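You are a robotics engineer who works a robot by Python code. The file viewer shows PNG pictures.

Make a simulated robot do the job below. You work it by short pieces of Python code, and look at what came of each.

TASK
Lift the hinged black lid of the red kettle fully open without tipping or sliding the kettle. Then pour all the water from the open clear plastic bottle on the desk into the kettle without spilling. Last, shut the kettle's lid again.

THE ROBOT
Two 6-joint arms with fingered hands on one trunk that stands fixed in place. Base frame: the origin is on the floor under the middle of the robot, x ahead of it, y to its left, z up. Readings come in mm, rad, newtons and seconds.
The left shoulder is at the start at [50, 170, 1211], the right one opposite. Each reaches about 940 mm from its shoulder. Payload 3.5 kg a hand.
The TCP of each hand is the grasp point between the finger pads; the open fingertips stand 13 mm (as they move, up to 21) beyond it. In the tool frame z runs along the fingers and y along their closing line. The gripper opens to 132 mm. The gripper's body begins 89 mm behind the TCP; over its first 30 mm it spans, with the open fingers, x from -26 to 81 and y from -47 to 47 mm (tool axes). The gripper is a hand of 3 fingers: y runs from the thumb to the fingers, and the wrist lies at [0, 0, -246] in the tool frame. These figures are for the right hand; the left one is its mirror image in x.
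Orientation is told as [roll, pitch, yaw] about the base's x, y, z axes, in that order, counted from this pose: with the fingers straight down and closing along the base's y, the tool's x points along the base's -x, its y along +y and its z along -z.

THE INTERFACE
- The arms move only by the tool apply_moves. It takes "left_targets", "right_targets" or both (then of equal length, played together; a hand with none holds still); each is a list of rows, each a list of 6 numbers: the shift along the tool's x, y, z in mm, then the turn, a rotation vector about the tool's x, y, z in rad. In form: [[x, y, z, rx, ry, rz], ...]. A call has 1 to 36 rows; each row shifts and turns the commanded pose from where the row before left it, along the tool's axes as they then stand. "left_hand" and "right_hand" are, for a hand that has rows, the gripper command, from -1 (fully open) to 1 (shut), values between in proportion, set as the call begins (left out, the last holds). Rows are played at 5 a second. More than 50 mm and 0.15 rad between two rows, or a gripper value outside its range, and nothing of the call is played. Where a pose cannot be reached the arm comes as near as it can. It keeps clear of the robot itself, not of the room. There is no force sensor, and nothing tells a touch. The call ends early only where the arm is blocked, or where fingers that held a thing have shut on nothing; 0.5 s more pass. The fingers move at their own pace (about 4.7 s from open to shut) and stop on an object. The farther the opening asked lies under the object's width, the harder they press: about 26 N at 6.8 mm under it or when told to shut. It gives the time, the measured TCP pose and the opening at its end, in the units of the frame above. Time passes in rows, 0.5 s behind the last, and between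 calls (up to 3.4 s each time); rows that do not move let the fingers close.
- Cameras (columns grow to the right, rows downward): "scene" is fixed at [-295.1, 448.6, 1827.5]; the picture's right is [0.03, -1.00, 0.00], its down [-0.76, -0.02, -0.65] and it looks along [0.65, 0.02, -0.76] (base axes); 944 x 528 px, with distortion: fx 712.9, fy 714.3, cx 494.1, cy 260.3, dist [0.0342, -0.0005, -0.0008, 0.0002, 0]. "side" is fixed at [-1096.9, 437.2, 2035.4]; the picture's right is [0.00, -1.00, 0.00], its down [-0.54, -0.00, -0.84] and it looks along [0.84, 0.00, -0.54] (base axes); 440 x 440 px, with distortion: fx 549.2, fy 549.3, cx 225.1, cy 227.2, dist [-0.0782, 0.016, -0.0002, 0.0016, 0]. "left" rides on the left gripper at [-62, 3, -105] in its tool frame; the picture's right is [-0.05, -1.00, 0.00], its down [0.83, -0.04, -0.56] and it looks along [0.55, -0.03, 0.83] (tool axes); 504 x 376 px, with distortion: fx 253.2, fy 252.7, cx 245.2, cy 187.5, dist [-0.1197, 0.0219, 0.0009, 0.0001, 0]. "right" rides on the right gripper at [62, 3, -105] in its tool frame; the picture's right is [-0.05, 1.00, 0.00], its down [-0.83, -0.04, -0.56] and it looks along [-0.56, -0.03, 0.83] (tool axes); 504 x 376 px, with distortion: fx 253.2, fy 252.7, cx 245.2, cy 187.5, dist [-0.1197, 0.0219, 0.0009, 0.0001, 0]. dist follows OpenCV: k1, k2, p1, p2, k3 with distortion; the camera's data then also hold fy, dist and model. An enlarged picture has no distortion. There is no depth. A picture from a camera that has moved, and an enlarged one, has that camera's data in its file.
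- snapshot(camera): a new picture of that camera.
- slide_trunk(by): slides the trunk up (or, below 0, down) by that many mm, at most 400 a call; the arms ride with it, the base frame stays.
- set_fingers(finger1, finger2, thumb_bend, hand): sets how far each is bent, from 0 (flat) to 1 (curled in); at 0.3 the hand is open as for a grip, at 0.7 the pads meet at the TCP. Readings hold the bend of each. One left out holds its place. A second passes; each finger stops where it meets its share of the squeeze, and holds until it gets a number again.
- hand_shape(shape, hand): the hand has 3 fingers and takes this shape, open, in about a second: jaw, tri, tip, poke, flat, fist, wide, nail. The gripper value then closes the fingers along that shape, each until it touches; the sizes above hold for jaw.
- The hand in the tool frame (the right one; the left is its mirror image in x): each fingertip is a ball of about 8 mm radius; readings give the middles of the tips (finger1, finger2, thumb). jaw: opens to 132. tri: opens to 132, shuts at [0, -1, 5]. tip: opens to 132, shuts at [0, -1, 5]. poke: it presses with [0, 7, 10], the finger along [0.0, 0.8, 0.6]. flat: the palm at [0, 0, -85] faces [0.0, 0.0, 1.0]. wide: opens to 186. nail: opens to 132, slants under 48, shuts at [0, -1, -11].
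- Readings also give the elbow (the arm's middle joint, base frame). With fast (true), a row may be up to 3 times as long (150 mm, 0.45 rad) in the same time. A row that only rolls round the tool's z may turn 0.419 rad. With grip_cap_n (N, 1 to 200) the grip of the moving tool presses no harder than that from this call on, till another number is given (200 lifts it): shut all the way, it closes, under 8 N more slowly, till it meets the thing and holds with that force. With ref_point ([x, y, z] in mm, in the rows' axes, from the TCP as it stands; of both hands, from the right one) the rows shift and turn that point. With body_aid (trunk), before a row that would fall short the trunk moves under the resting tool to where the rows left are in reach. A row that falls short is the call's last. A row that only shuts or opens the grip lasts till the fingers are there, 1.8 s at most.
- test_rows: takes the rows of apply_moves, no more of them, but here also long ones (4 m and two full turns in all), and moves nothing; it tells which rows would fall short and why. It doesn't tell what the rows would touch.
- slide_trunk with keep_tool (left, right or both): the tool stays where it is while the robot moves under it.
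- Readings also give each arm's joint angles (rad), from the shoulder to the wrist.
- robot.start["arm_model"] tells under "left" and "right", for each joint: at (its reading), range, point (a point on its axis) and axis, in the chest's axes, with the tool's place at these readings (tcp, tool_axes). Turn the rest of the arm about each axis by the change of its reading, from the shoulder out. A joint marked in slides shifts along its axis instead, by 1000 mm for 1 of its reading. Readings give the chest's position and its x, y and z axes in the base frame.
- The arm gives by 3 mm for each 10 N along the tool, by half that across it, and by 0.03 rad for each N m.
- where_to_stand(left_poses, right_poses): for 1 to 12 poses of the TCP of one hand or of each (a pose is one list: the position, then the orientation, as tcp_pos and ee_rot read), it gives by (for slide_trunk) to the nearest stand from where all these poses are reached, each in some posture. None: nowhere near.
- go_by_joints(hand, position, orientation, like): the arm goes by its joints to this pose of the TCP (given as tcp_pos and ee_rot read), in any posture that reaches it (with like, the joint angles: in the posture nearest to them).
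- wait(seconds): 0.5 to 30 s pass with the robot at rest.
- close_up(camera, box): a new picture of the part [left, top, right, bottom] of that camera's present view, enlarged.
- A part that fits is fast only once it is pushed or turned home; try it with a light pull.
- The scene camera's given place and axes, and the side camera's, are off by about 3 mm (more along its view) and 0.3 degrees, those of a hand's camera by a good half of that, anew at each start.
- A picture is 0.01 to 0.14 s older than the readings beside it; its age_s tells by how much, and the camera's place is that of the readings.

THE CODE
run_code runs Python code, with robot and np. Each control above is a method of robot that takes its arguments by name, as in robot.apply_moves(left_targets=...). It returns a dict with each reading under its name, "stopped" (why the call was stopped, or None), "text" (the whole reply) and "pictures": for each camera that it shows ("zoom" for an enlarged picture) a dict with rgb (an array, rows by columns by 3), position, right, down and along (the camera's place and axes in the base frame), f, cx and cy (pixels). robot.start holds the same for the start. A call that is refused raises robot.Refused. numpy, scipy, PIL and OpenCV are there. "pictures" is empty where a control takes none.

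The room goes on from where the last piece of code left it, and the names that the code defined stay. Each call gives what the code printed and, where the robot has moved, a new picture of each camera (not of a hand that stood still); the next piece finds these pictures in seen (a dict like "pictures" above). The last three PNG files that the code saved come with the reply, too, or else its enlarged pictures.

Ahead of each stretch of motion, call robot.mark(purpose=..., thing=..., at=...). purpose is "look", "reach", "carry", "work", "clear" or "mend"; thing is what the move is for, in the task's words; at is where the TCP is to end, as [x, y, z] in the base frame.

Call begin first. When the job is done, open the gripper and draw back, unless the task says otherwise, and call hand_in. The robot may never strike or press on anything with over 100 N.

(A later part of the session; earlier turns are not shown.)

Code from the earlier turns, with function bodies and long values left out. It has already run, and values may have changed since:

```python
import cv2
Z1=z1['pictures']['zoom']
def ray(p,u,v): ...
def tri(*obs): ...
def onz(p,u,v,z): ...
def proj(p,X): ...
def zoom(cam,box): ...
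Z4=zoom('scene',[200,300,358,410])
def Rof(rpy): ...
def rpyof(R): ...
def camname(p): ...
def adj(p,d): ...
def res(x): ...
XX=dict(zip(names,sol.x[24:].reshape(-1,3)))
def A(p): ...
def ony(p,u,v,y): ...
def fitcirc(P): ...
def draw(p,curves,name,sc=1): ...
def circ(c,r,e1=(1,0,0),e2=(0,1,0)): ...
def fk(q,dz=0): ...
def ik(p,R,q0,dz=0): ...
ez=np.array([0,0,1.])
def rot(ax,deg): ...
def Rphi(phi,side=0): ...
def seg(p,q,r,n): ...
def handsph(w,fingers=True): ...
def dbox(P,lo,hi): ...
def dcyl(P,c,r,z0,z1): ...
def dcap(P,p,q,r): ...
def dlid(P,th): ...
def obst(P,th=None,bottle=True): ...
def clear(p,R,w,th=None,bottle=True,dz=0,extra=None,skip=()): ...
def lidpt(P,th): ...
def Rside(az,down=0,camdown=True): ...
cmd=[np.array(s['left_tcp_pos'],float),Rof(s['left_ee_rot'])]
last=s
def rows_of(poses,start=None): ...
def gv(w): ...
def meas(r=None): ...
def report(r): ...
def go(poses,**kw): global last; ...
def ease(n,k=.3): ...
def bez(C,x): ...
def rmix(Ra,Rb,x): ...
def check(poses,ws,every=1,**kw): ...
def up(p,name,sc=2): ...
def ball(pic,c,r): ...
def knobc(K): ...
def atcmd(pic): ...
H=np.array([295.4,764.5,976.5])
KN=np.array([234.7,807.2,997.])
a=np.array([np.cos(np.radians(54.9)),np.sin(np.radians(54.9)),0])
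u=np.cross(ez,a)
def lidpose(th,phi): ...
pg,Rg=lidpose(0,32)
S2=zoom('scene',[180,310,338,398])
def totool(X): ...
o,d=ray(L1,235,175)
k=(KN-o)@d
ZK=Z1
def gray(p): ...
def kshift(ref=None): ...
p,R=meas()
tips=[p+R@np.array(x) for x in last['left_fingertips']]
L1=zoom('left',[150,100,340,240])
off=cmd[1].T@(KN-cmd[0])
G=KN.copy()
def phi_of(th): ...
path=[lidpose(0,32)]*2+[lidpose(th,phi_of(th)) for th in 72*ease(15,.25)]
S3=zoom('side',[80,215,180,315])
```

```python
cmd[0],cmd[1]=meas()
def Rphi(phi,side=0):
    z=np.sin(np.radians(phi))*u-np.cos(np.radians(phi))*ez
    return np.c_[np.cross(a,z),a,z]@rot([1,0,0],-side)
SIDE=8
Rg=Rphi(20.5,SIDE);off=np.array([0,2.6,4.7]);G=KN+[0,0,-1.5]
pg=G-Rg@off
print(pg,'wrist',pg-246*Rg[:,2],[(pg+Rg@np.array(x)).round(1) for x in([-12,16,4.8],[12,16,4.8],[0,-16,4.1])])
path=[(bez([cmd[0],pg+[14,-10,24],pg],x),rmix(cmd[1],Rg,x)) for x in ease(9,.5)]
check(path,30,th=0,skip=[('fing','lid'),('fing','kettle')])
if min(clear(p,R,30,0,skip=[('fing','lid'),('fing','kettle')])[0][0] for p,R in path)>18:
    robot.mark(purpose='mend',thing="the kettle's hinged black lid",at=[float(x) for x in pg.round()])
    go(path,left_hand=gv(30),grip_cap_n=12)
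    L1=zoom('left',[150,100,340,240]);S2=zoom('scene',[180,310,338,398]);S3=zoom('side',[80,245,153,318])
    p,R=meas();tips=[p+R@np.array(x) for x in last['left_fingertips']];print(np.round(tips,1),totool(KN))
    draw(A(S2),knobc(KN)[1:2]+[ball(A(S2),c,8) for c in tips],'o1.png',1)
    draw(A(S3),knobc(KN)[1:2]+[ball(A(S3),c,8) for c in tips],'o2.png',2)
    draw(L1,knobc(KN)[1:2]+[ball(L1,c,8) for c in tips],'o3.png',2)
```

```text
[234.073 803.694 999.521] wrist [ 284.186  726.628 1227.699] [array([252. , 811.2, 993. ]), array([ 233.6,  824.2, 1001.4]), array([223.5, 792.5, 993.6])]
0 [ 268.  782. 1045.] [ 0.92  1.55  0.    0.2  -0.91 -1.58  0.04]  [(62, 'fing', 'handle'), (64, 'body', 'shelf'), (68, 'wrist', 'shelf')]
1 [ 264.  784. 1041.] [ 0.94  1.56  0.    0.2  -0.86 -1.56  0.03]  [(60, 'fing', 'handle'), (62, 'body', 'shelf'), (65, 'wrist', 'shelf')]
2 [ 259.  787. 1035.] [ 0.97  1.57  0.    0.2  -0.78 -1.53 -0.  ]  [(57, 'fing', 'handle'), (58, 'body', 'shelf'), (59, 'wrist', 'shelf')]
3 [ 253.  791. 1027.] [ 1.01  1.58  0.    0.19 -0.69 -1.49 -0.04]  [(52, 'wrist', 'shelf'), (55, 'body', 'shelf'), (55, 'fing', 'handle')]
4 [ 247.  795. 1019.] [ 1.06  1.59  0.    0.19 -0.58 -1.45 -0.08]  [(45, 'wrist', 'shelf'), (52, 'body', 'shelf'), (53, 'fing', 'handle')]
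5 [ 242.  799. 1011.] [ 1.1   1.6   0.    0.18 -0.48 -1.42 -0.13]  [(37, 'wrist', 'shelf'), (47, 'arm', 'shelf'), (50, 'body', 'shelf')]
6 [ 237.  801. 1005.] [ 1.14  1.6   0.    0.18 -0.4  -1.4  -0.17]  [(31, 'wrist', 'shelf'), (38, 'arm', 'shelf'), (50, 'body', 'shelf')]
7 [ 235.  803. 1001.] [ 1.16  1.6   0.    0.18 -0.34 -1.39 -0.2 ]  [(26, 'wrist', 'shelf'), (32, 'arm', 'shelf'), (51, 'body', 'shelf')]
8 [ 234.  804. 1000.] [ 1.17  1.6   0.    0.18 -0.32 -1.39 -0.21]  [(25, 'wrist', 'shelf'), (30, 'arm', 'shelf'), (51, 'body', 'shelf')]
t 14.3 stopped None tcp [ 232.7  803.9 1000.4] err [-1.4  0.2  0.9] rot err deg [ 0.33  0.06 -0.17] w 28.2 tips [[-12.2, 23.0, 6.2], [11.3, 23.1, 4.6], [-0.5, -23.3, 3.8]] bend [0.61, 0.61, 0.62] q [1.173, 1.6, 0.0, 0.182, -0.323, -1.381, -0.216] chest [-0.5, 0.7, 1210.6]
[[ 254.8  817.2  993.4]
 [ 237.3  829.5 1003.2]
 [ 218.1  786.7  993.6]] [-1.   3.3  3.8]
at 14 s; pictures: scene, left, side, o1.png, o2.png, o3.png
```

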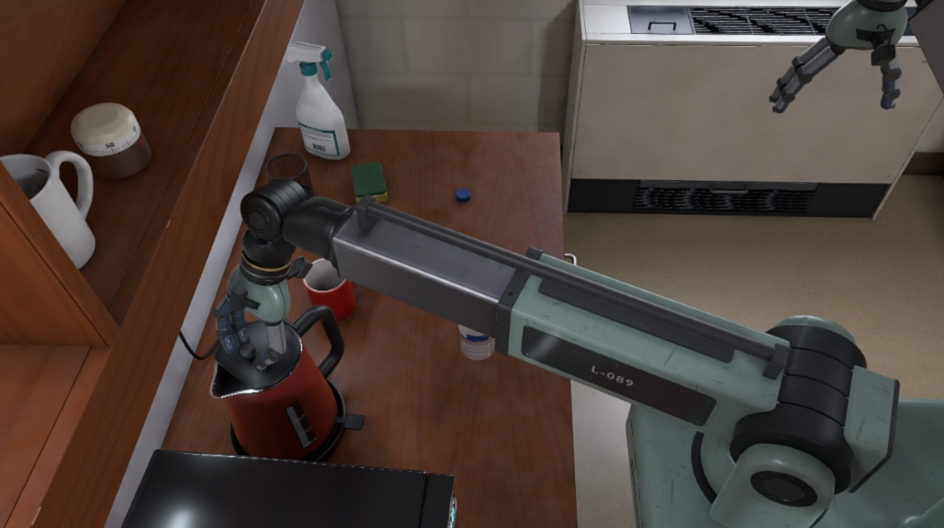

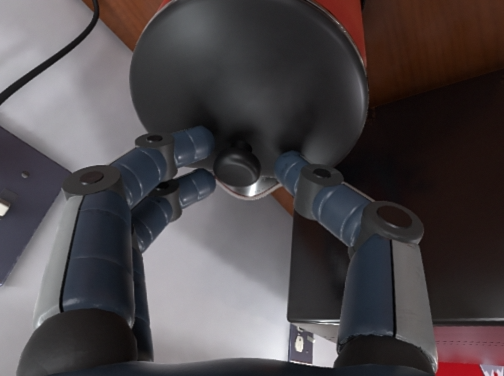

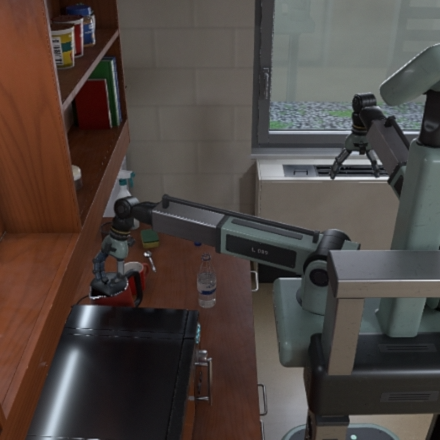

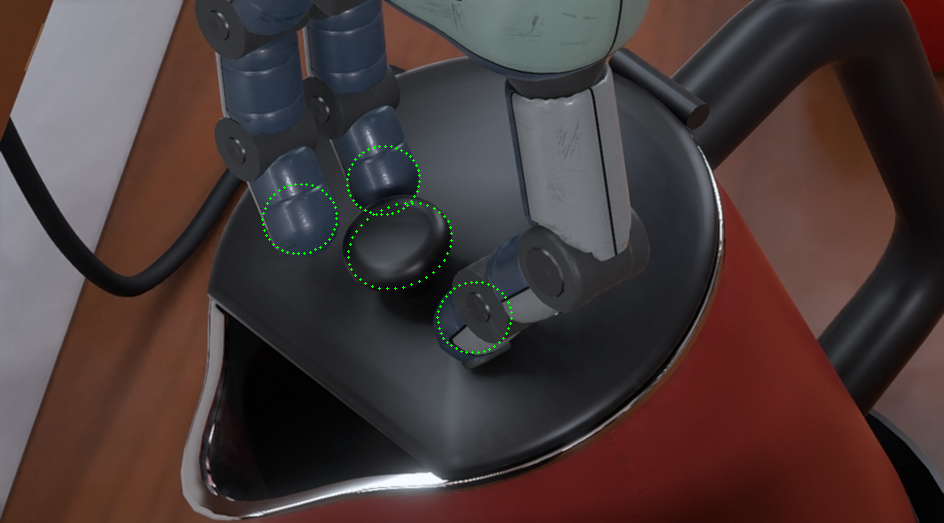

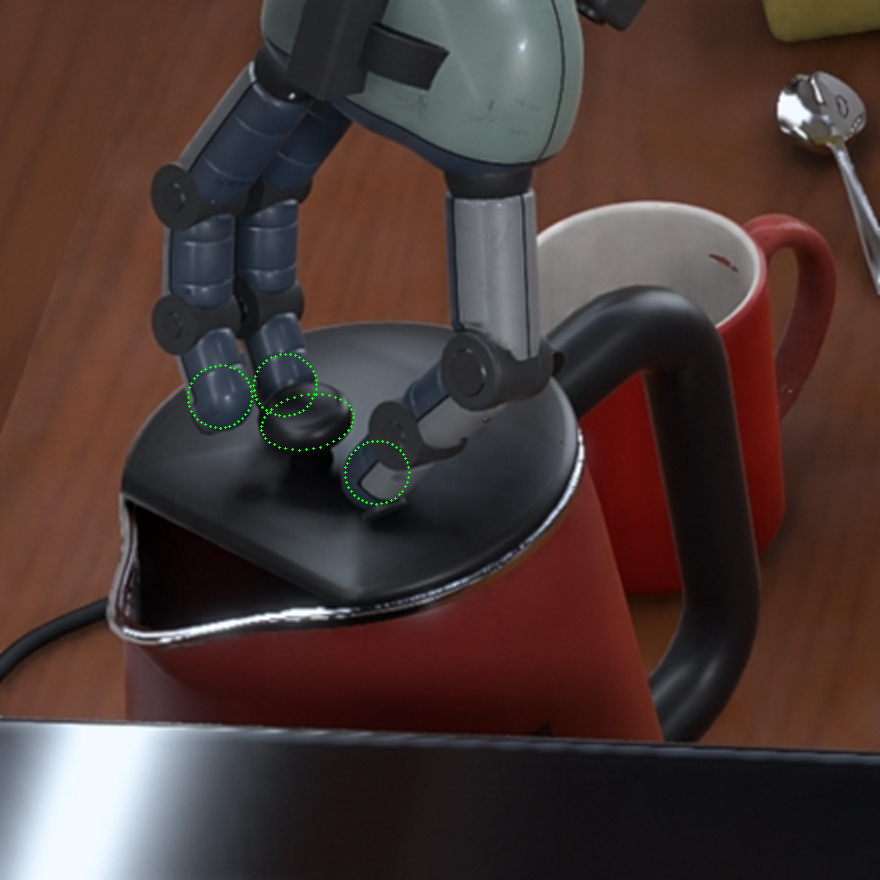

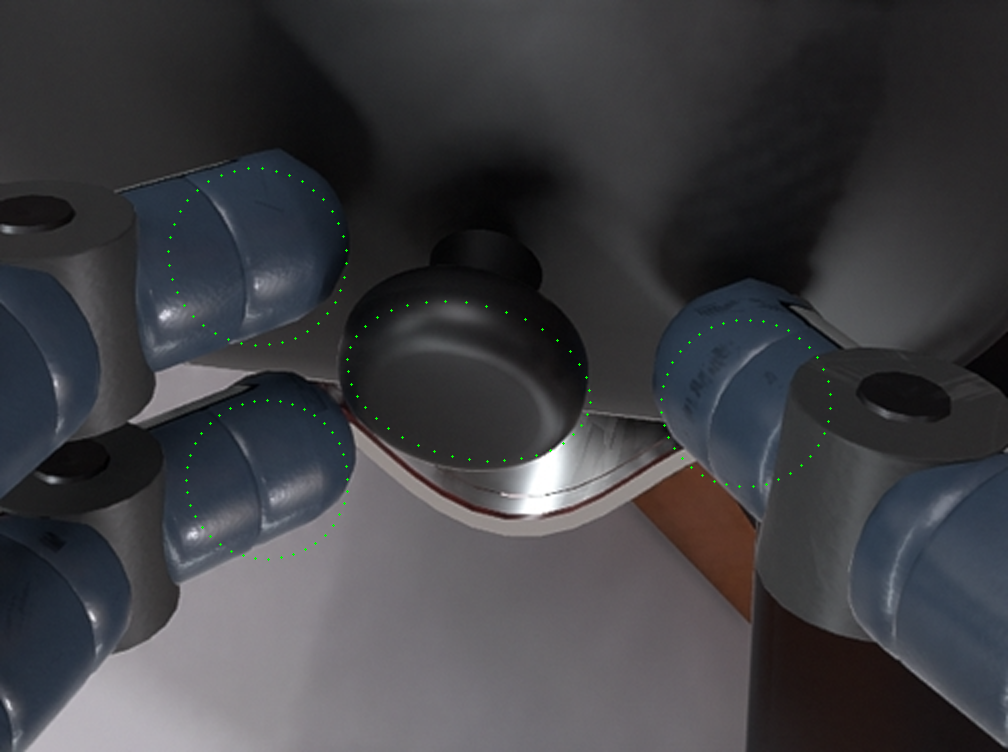

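```python
go([(cmd[0],cmd[1])]*3,left_hand=1,grip_cap_n=12)
L1=zoom('left',[150,100,340,240]);print(totool(KN))
cmd[0]=cmd[0]+[-.8,.1,.4]
off=cmd[1].T@(KN-cmd[0]);G=KN.copy();print(off)
def lidpose(th,phi):
    R=Rphi(phi,SIDE);return lidpt(G,th)-R@off,R
if last['left_width']>8:
    robot.mark(purpose='work',thing="the kettle's hinged black lid",at=[float(x) for x in lidpose(100,90)[0].round()])
    go([lidpose(th,20.5+th) for th in (1,3,5.5,7)])
    L2=zoom('left',[150,100,340,240]);Z=kshift()
```

```text
t 15.9 stopped None tcp [232.9 803.5 999.6] err [-1.2 -0.2  0.1] rot err deg [ 0.63 -0.08 -0.17] w 14.7 tips [[-11.9, 17.0, 4.6], [12.4, 15.5, 5.2], [0.0, -15.2, 3.8]] bend [0.65, 0.66, 0.66] q [1.173, 1.6, 0.0, 0.182, -0.321, -1.375, -0.215] chest [-0.6, 0.7, 1210.6]
[-0.3  3.6  3.2]
[-0.282  3.153  3.485]
t 17.2 stopped None tcp [ 235.8  801.2 1007.7] err [-0.3 -0.6 -1. ] rot err deg [ 0.2  -0.28 -0.13] w 14.7 tips [[-11.9, 17.0, 4.6], [12.4, 15.5, 5.2], [0.0, -15.2, 3.8]] bend [0.65, 0.66, 0.66] q [1.124, 1.595, 0.0, 0.175, -0.449, -1.37, -0.162] chest [-0.6, 0.9, 1210.6]
kettle shift mm (right,down,score) {'spout': (0.25, -0.03, 0.99), 'gauge': (0.29, 0.01, 0.99), 'switch': (0.08, -0.07, 1.0), 'handle': (0.04, 0.05, 1.0)}
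at 17 s; pictures: scene, left, side, 052_zoom.png, 054_zoom.png, 055_zoom.png
```

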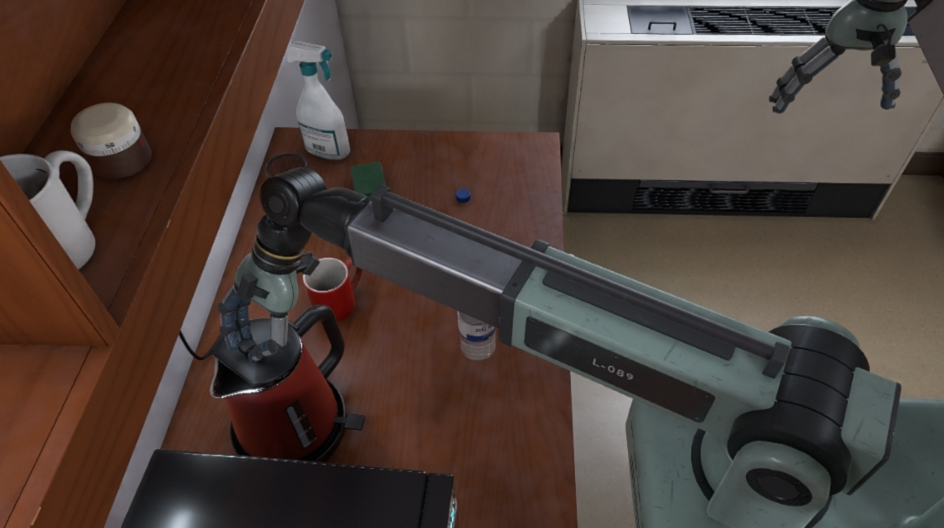

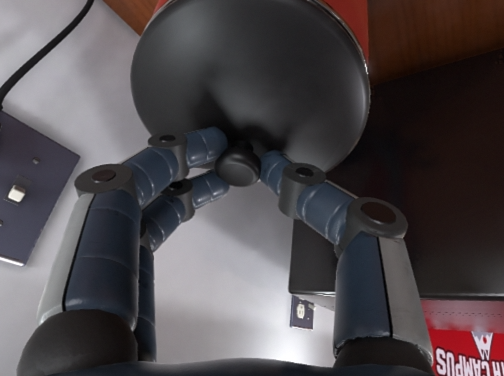

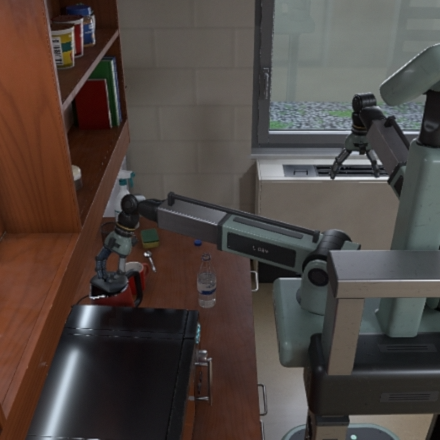

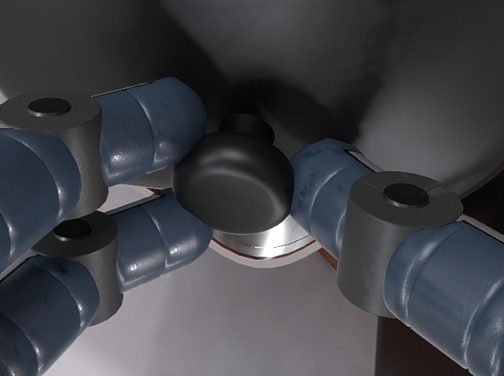

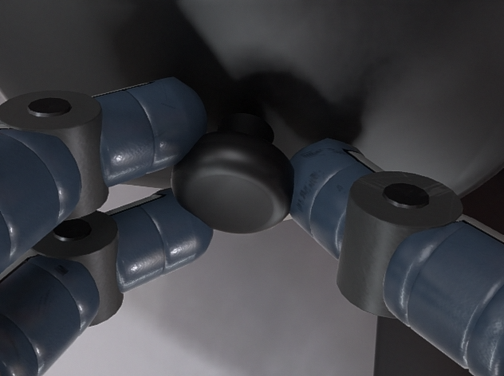

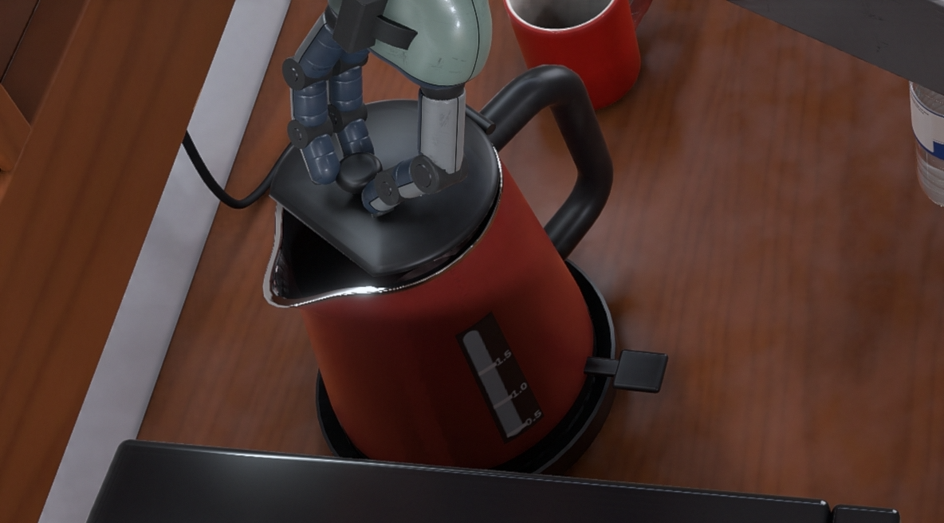

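```python
def phi_of(th): return 27.5+(th-7)*(91-27.5)/98
sk=[('fing','lid'),('fing','kettle')]
for th in(30,60,78,90,105,115): print(th,clear(*lidpose(th,phi_of(th)),15,th,skip=sk),ik(*lidpose(th,phi_of(th)),last['left_joint angles']))
path=[lidpose(th,phi_of(th)) for th in 7+71*ease(18,.25)]
go(path,grip_cap_n=10)
Z=kshift();L2=zoom('left',[150,100,340,240]);S3=zoom('side',[80,215,180,315])
```

```text
30 [(59, 'body', 'shelf'), (59, 'fing', 'handle'), (62, 'wrist', 'shelf')] [ 1.006  1.577  0.     0.17  -0.733 -1.404 -0.04 ]
60 [(65, 'fing', 'handle'), (73, 'cam', 'handle'), (89, 'body', 'shelf')] [ 0.86   1.499  0.     0.173 -1.088 -1.485  0.109]
78 [(65, 'fing', 'handle'), (69, 'cam', 'handle'), (93, 'body', 'lid')] [ 0.788  1.427  0.     0.184 -1.285 -1.554  0.185]
90 [(62, 'fing', 'handle'), (66, 'cam', 'handle'), (76, 'arm', 'bottle')] [ 0.75   1.371  0.     0.194 -1.409 -1.606  0.228]
105 [(35, 'arm', 'bottle'), (52, 'fing', 'handle'), (63, 'cam', 'handle')] [ 0.716  1.296  0.     0.211 -1.559 -1.674  0.272]
115 [(6, 'arm', 'bottle'), (44, 'fing', 'handle'), (62, 'cam', 'handle')] [ 0.701  1.243  0.     0.223 -1.656 -1.721  0.295]
t 21.5 stopped None tcp [ 299.2  756.9 1053.2] err [-0.2 -0.4 -1.3] rot err deg [0.12 0.13 0.02] w 14.1 tips [[-13.0, 17.0, 5.9], [12.4, 15.9, 4.7], [0.8, -14.0, 3.8]] bend [0.64, 0.66, 0.66] q [0.789, 1.426, 0.0, 0.183, -1.29, -1.553, 0.188] chest [-0.2, 0.9, 1210.6]
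kettle shift mm (right,down,score) {'spout': (0.67, 0.14, 0.88), 'gauge': (0.57, -0.09, 0.99), 'switch': (0.23, -0.2, 0.99), 'handle': (0.05, 0.06, 1.0)}
at 21 s; pictures: scene, left, side, 058_zoom.png, 059_zoom.png, 060_zoom.png
```

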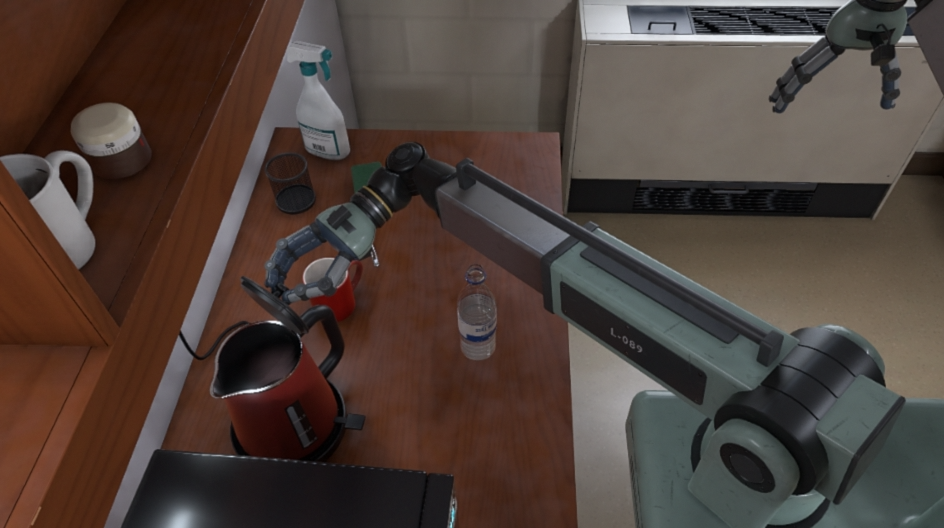

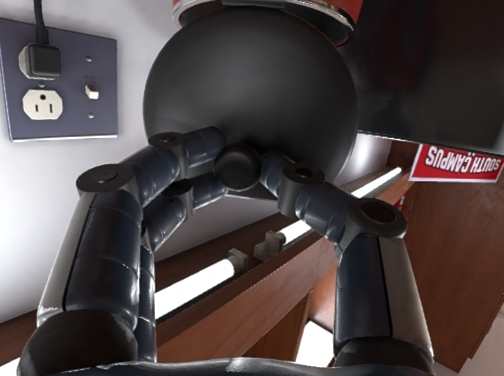

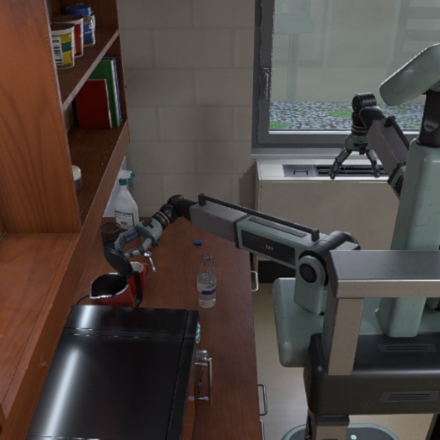

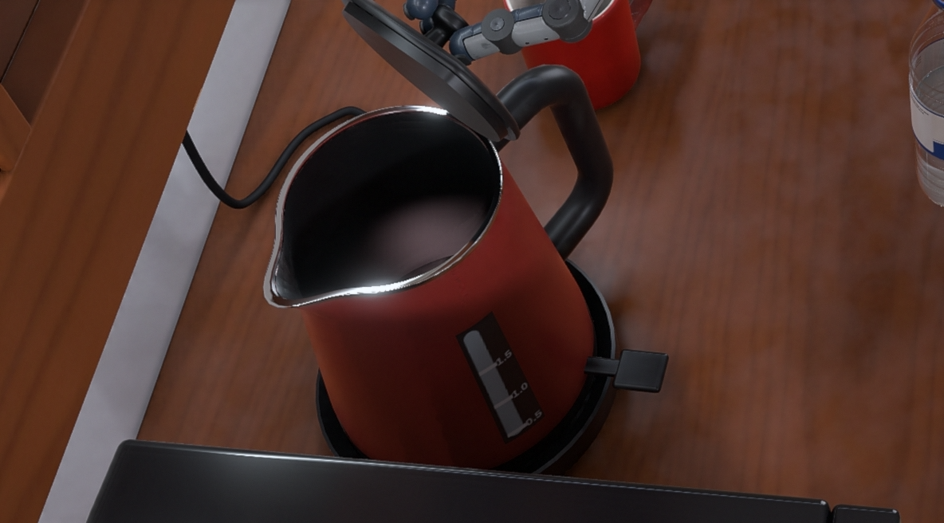

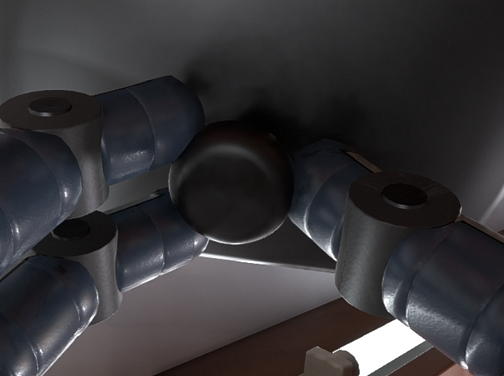

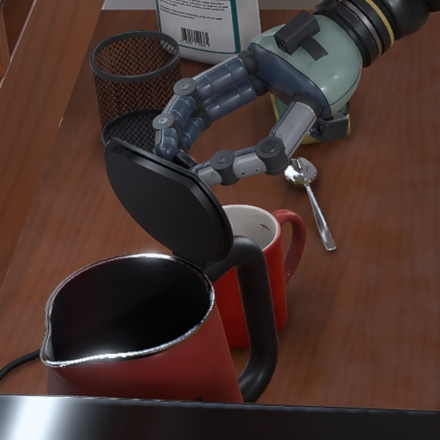

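```python
ph78=phi_of(78)
def phi_of(th): return 27.5+(th-7)*(91-27.5)/98 if th<=78 else ph78+(th-78)*.5
def kshift(ref=None):
    Z=zoom('scene',[190,280,390,480]);g0=gray(ref or ZK);g1=gray(Z);out={}
    for n,(x0,y0,x1,y1) in dict(spout=(255,262,300,312),gauge=(455,320,545,440),switch=(595,342,672,398),handle=(555,170,620,235)).items():
        m=cv2.matchTemplate(g1[y0-25:y1+25,x0-25:x1+25],g0[y0:y1,x0:x1],cv2.TM_CCOEFF_NORMED)
        _,v,_,(i,j)=cv2.minMaxLoc(m)
        fx=fy=0
        if 0<i<50 and 0<j<50:
            fx=.5*(m[j,i-1]-m[j,i+1])/(m[j,i-1]-2*v+m[j,i+1]);fy=.5*(m[j-1,i]-m[j+1,i])/(m[j-1,i]-2*v+m[j+1,i])
        out[n]=(round(float((i+fx-25)*.55),2),round(float((j+fy-25)*.55),2),round(v,2))
    print('kettle shift mm (right,down,score)',out);return Z,out
Zprev=Z;th=78
for nxt in(88,95):
    go([lidpose(x,phi_of(x)) for x in th+(nxt-th)*ease(3,.3)]);th=nxt
    Z,o=kshift(Zprev)
    if np.hypot(*o['spout'][:2])>.8:break
print(th)
L2=zoom('left',[150,100,340,240]);S3=zoom('side',[80,215,180,315])
```

```text
t 22.6 stopped None tcp [ 311.1  749.8 1052.5] err [0.7 0.2 0.2] rot err deg [0.11 0.05 0.19] w 14.1 tips [[-13.0, 17.0, 5.9], [12.4, 15.9, 4.7], [0.8, -14.0, 3.8]] bend [0.64, 0.66, 0.66] q [0.757, 1.391, 0.0, 0.192, -1.367, -1.595, 0.218] chest [-0.5, 0.5, 1210.7]
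kettle shift mm (right,down,score) {'spout': (2.86, -6.53, 0.93), 'gauge': (1.2, -2.82, 0.94), 'switch': (0.04, -0.27, 0.99), 'handle': (1.75, -0.9, 1.0)}
88
at 23 s; pictures: scene, left, side, 063_zoom.png, 064_zoom.png, 065_zoom.png
```

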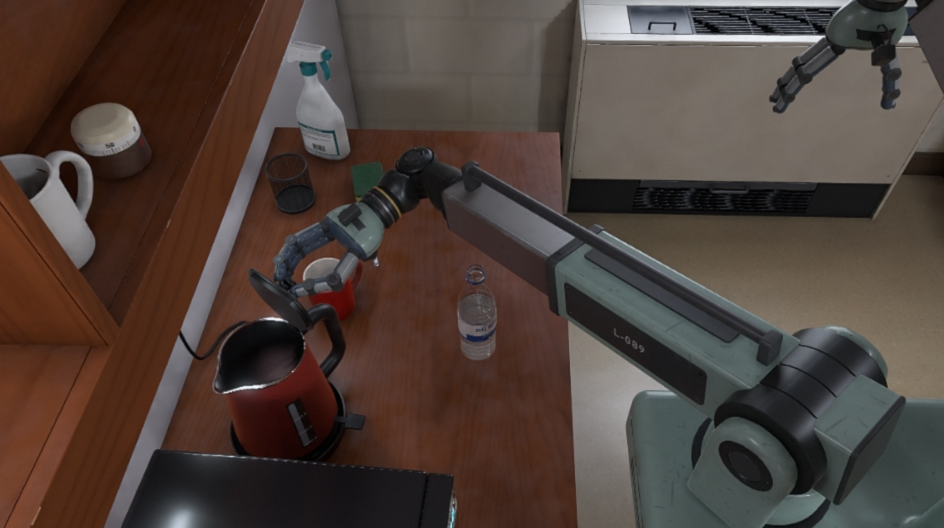

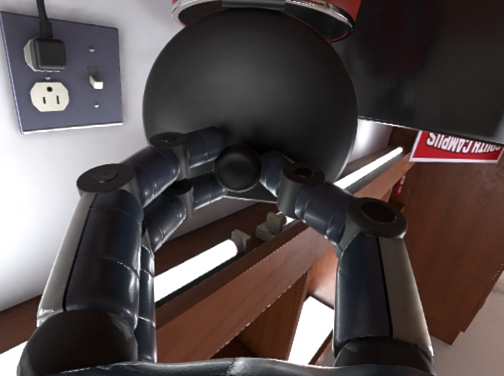

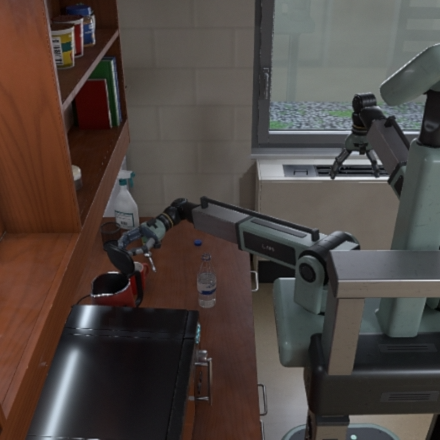

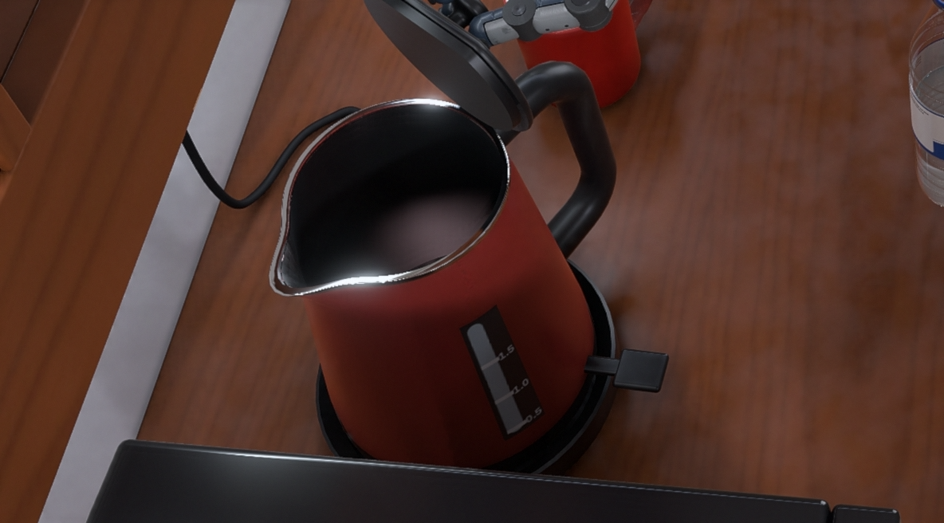

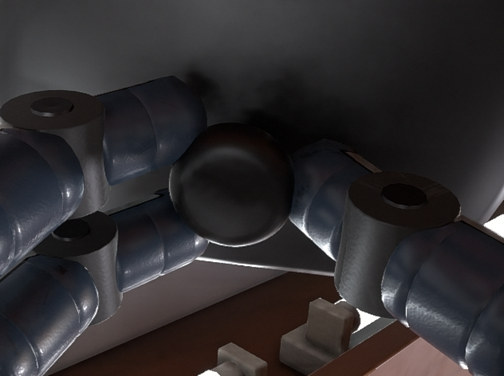

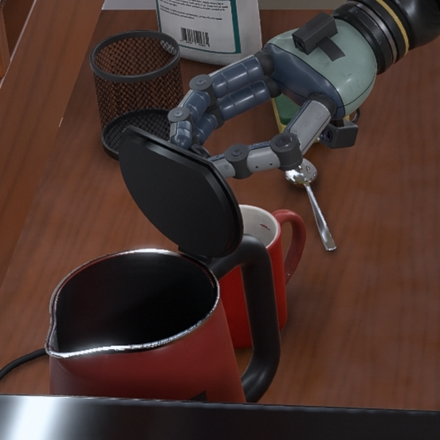

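```python
Z88=Z;L88=L2;S88=S3
ph0=phi_of(88)
go([lidpose(88-2.5*x,ph0+(85-ph0)*x) for x in ease(3,.3)])
Z,o=kshift(Zprev)
L2=zoom('left',[150,100,340,240]);S3=zoom('side',[80,215,180,315])
```

```text
t 23.6 stopped None tcp [ 307.9  750.9 1052.5] err [ 0.2 -0.6 -0.1] rot err deg [ 0.14 -0.2  -0.15] w 14.2 tips [[-13.0, 17.0, 5.9], [12.4, 15.9, 4.7], [0.8, -14.0, 3.8]] bend [0.65, 0.66, 0.66] q [0.756, 1.347, 0.0, 0.195, -1.471, -1.611, 0.244] chest [-0.4, 0.5, 1210.6]
kettle shift mm (right,down,score) {'spout': (1.25, -5.42, 0.95), 'gauge': (-0.2, -1.86, 0.96), 'switch': (-0.29, 0.43, 0.98), 'handle': (1.6, -0.64, 1.0)}
at 24 s; pictures: scene, left, side, 068_zoom.png, 069_zoom.png, 070_zoom.png
```

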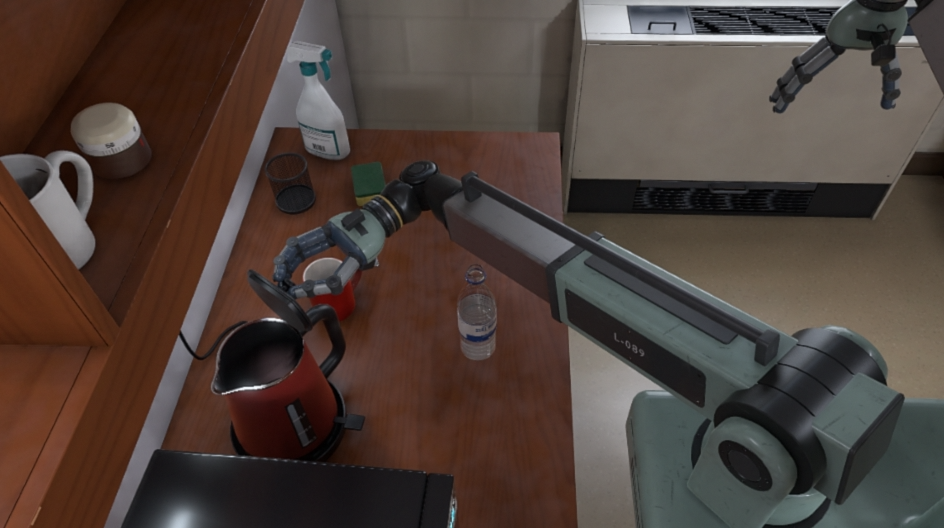

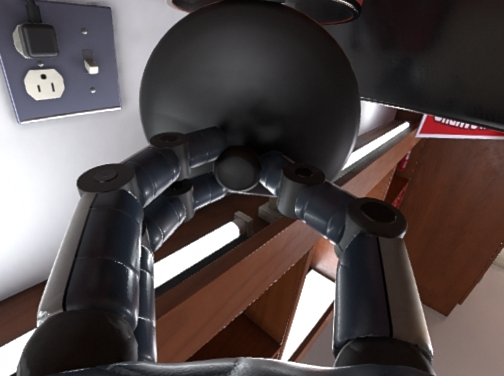

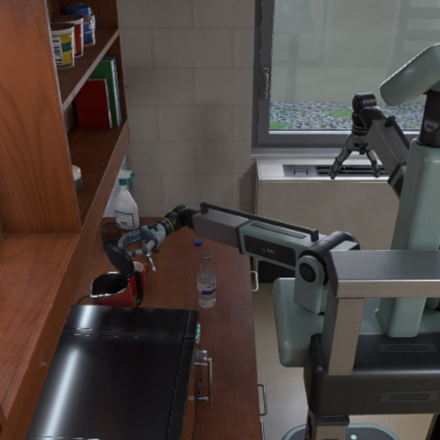

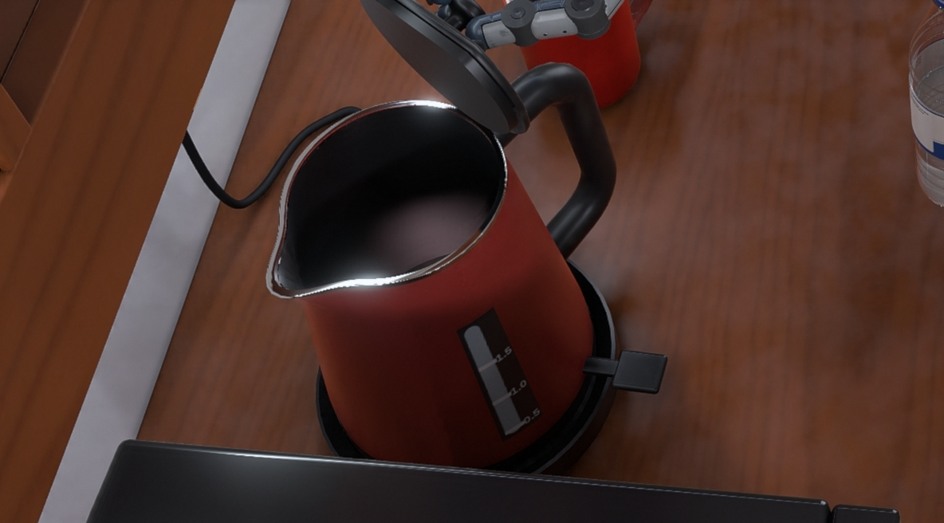

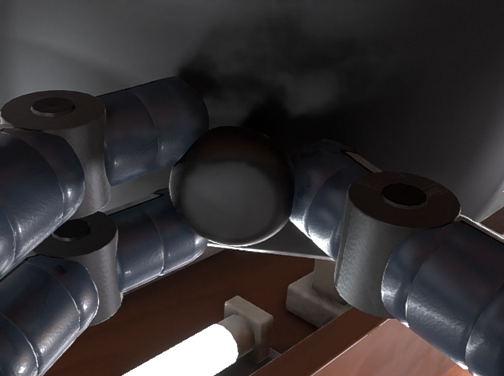

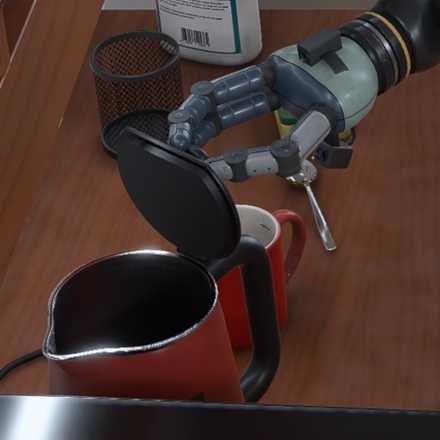

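```python
S4=zoom('scene',[170,260,400,400]);S5=zoom('side',[85,238,158,311])
KC=H+u*61.5;KC[2]=970
def lidcurve(z=973,r=60,cut=46):
    tt=np.linspace(0,2*np.pi,120,endpoint=False);x=np.minimum(r*np.cos(tt),cut);y=r*np.sin(tt)
    return np.array([KC[0],KC[1],z])+np.outer(x,u)+np.outer(y,a)
print((XX['lidL']-KC)@u,(XX['lidL']-KC)@a,(XX['spout']-KC)@u)
PV=KC-u*72;PV[2]=782
def tilt(P,d): return PV+(P-PV)@rot(a,d).T
def lidpts(P,th): return H+(P-H)@rot(a,th).T
for d in(1,1.5): print(d,(proj(A(ZK),tilt(XX['spout'][None],d))-proj(A(ZK),XX['spout']))*.55)
draw(A(S4),[tilt(lidpts(lidcurve(),83),1.15),tilt(circ(KC,60),1.15)],'o1.png',1)
draw(A(S5),[tilt(lidpts(lidcurve(),83),1.15),tilt(circ(KC,60),1.15)],'o2.png',2)
draw(A(Z4),[lidcurve(),circ(KC,60)],'o3.png',1)
```

```text
41.9625161948544 42.21359305888694 81.24430839633969
1 [[ 2.025 -3.956]]
1.5 [[ 3.06  -5.935]]
at 24 s; pictures: o1.png, o2.png, o3.png
```

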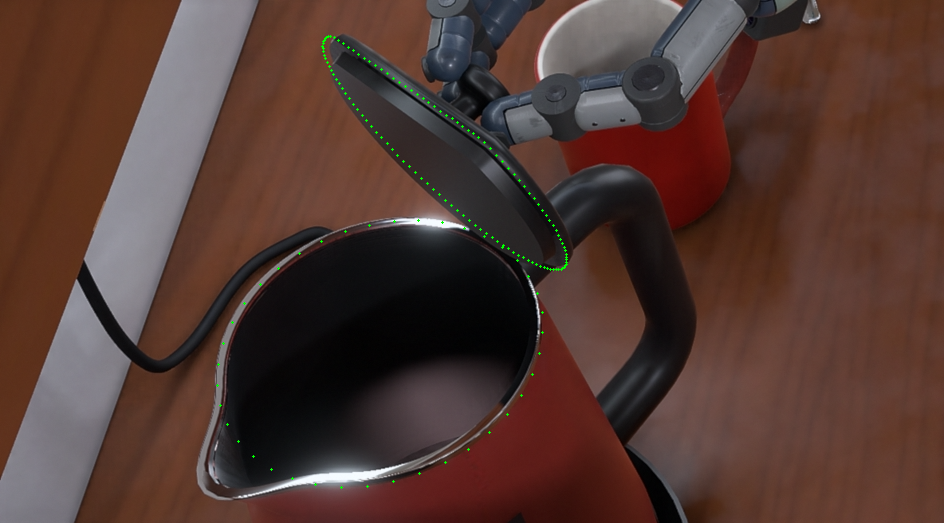

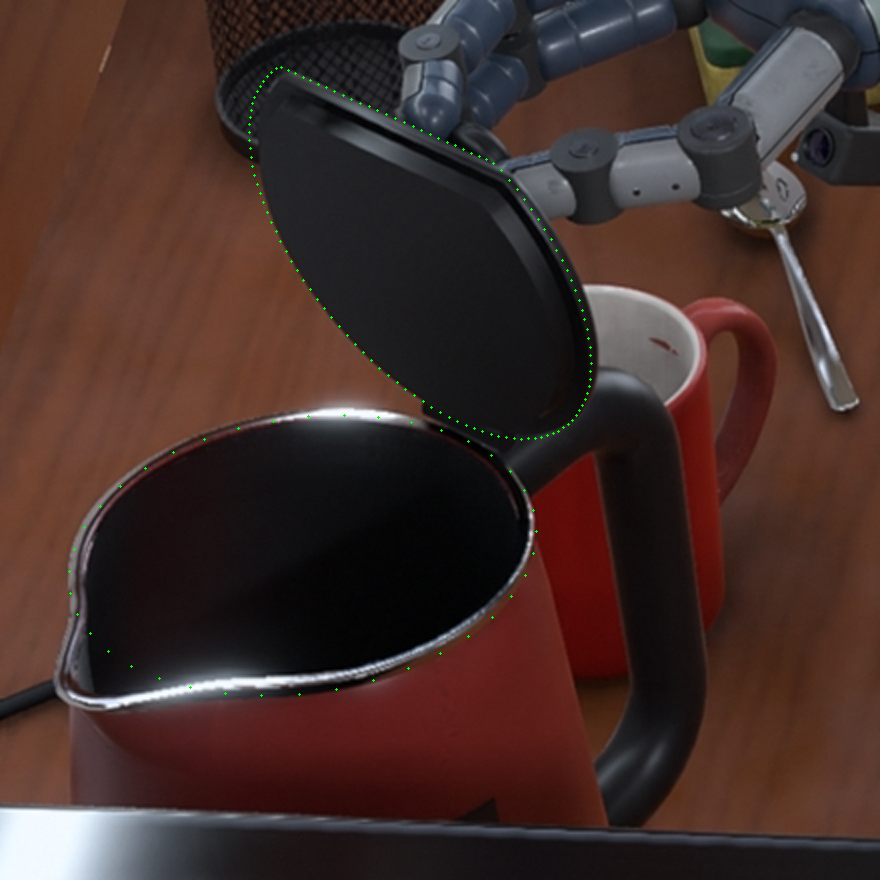

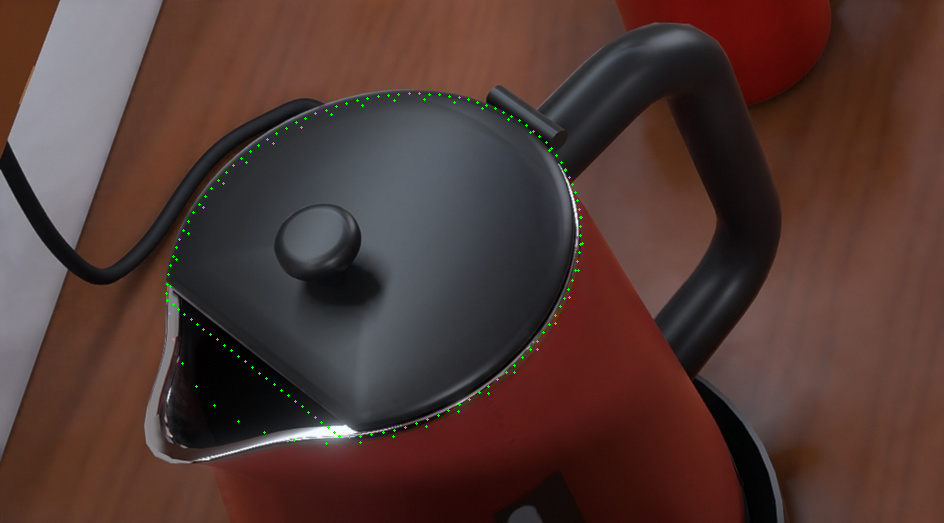

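```python
go([lidpose(85.5-3.3*x,85-1*x) for x in ease(3,.3)])
Z,o=kshift(Zprev)
L2=zoom('left',[150,100,340,240]);S5=zoom('side',[85,238,158,311])
```

```text
t 24.5 stopped None tcp [ 304.7  754.2 1052.2] err [ 0.6  0.2 -1.2] rot err deg [0.14 0.04 0.19] w 14.2 tips [[-13.0, 17.0, 5.9], [12.4, 15.9, 4.7], [0.8, -14.0, 3.8]] bend [0.65, 0.66, 0.66] q [0.763, 1.353, 0.0, 0.195, -1.459, -1.602, 0.239] chest [-0.4, 0.5, 1210.6]
kettle shift mm (right,down,score) {'spout': (-0.73, -2.6, 0.98), 'gauge': (-1.51, -0.52, 0.99), 'switch': (-0.47, 0.84, 0.97), 'handle': (1.23, -0.29, 1.0)}
at 25 s; pictures: scene, left, side, 075_zoom.png, 076_zoom.png, 077_zoom.png
```

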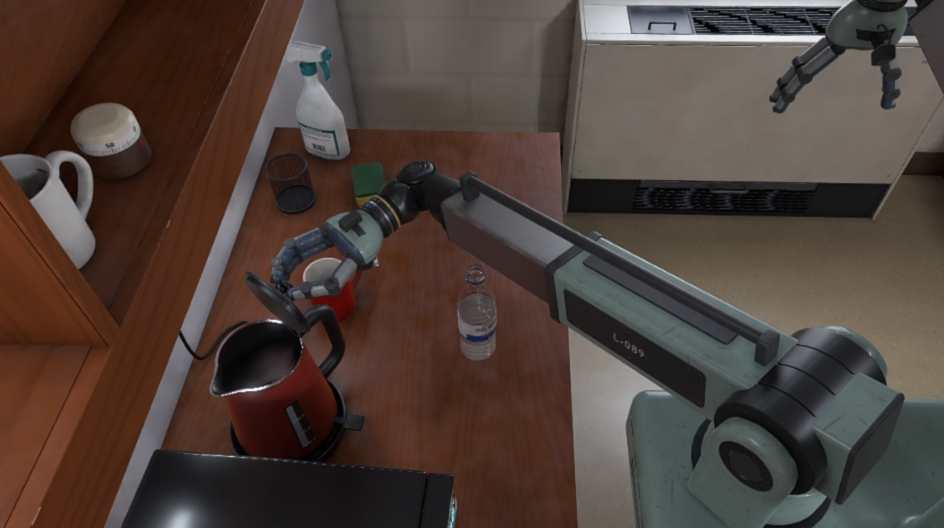

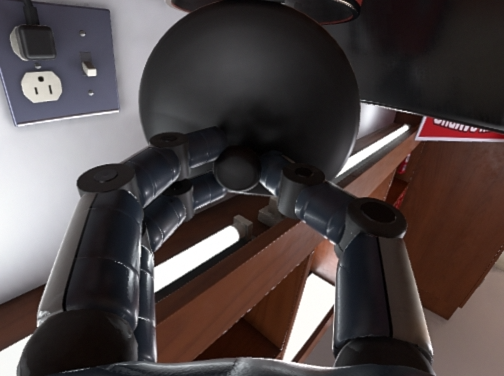

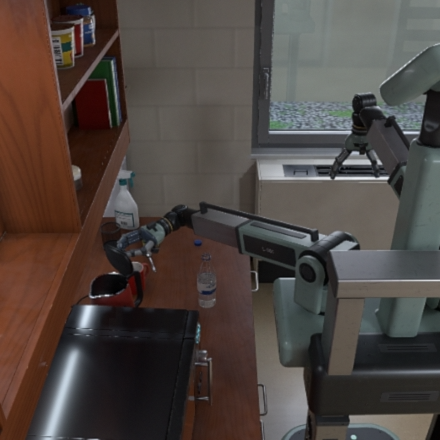

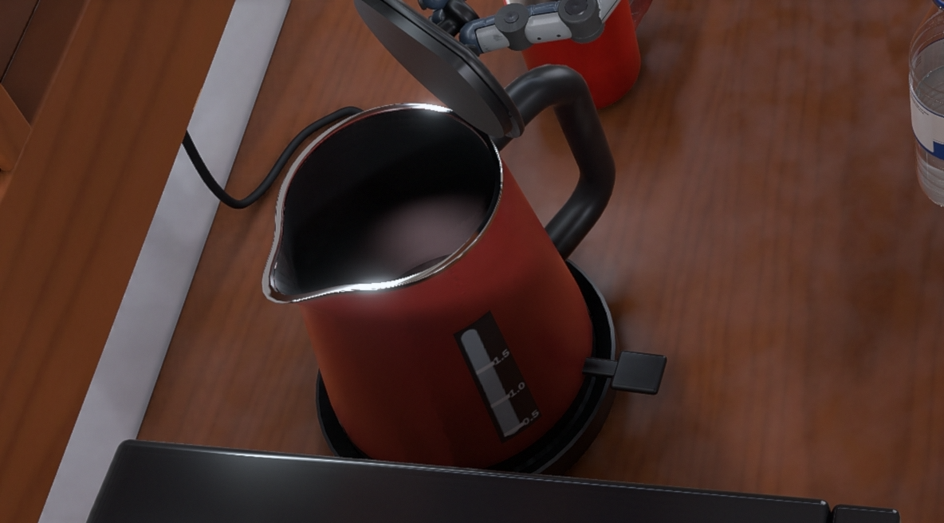

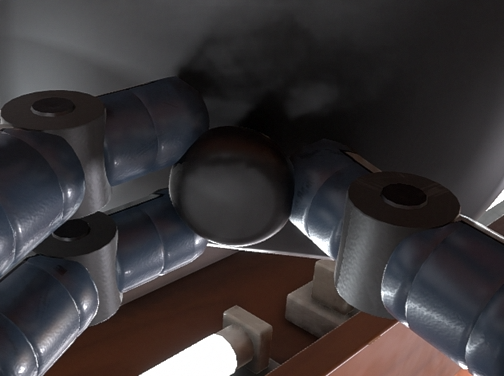

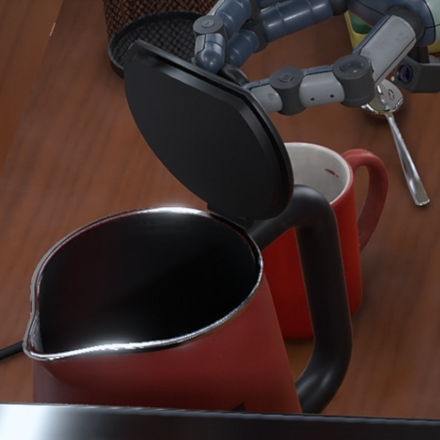

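```python
Zheld=Z;S5held=S5
robot.mark(purpose='clear',thing="the kettle's hinged black lid",at=[float(x) for x in (cmd[0]-60*cmd[1][:,2]).round()])
pose_open=(cmd[0].copy(),cmd[1].copy())
go([(cmd[0],cmd[1])],left_hand=gv(32))
Z,o=kshift()
L2=zoom('left',[150,100,340,240]);S5=zoom('side',[85,238,158,311])
```

```text
t 25.7 stopped None tcp [ 304.7  753.8 1052. ] err [ 0.6 -0.2 -1.4] rot err deg [ 0.2   0.13 -0.04] w 33.6 tips [[-11.5, 25.5, 5.2], [11.7, 24.9, 5.2], [-0.5, -25.2, 4.5]] bend [0.6, 0.6, 0.6] q [0.763, 1.353, 0.0, 0.194, -1.461, -1.602, 0.239] chest [-0.3, 0.6, 1210.6]
kettle shift mm (right,down,score) {'spout': (-0.73, -1.51, 0.91), 'gauge': (-1.39, -0.23, 0.97), 'switch': (-0.27, 0.66, 0.98), 'handle': (1.11, -0.43, 1.0)}
at 26 s; pictures: scene, left, side, 080_zoom.png, 081_zoom.png, 082_zoom.png
```

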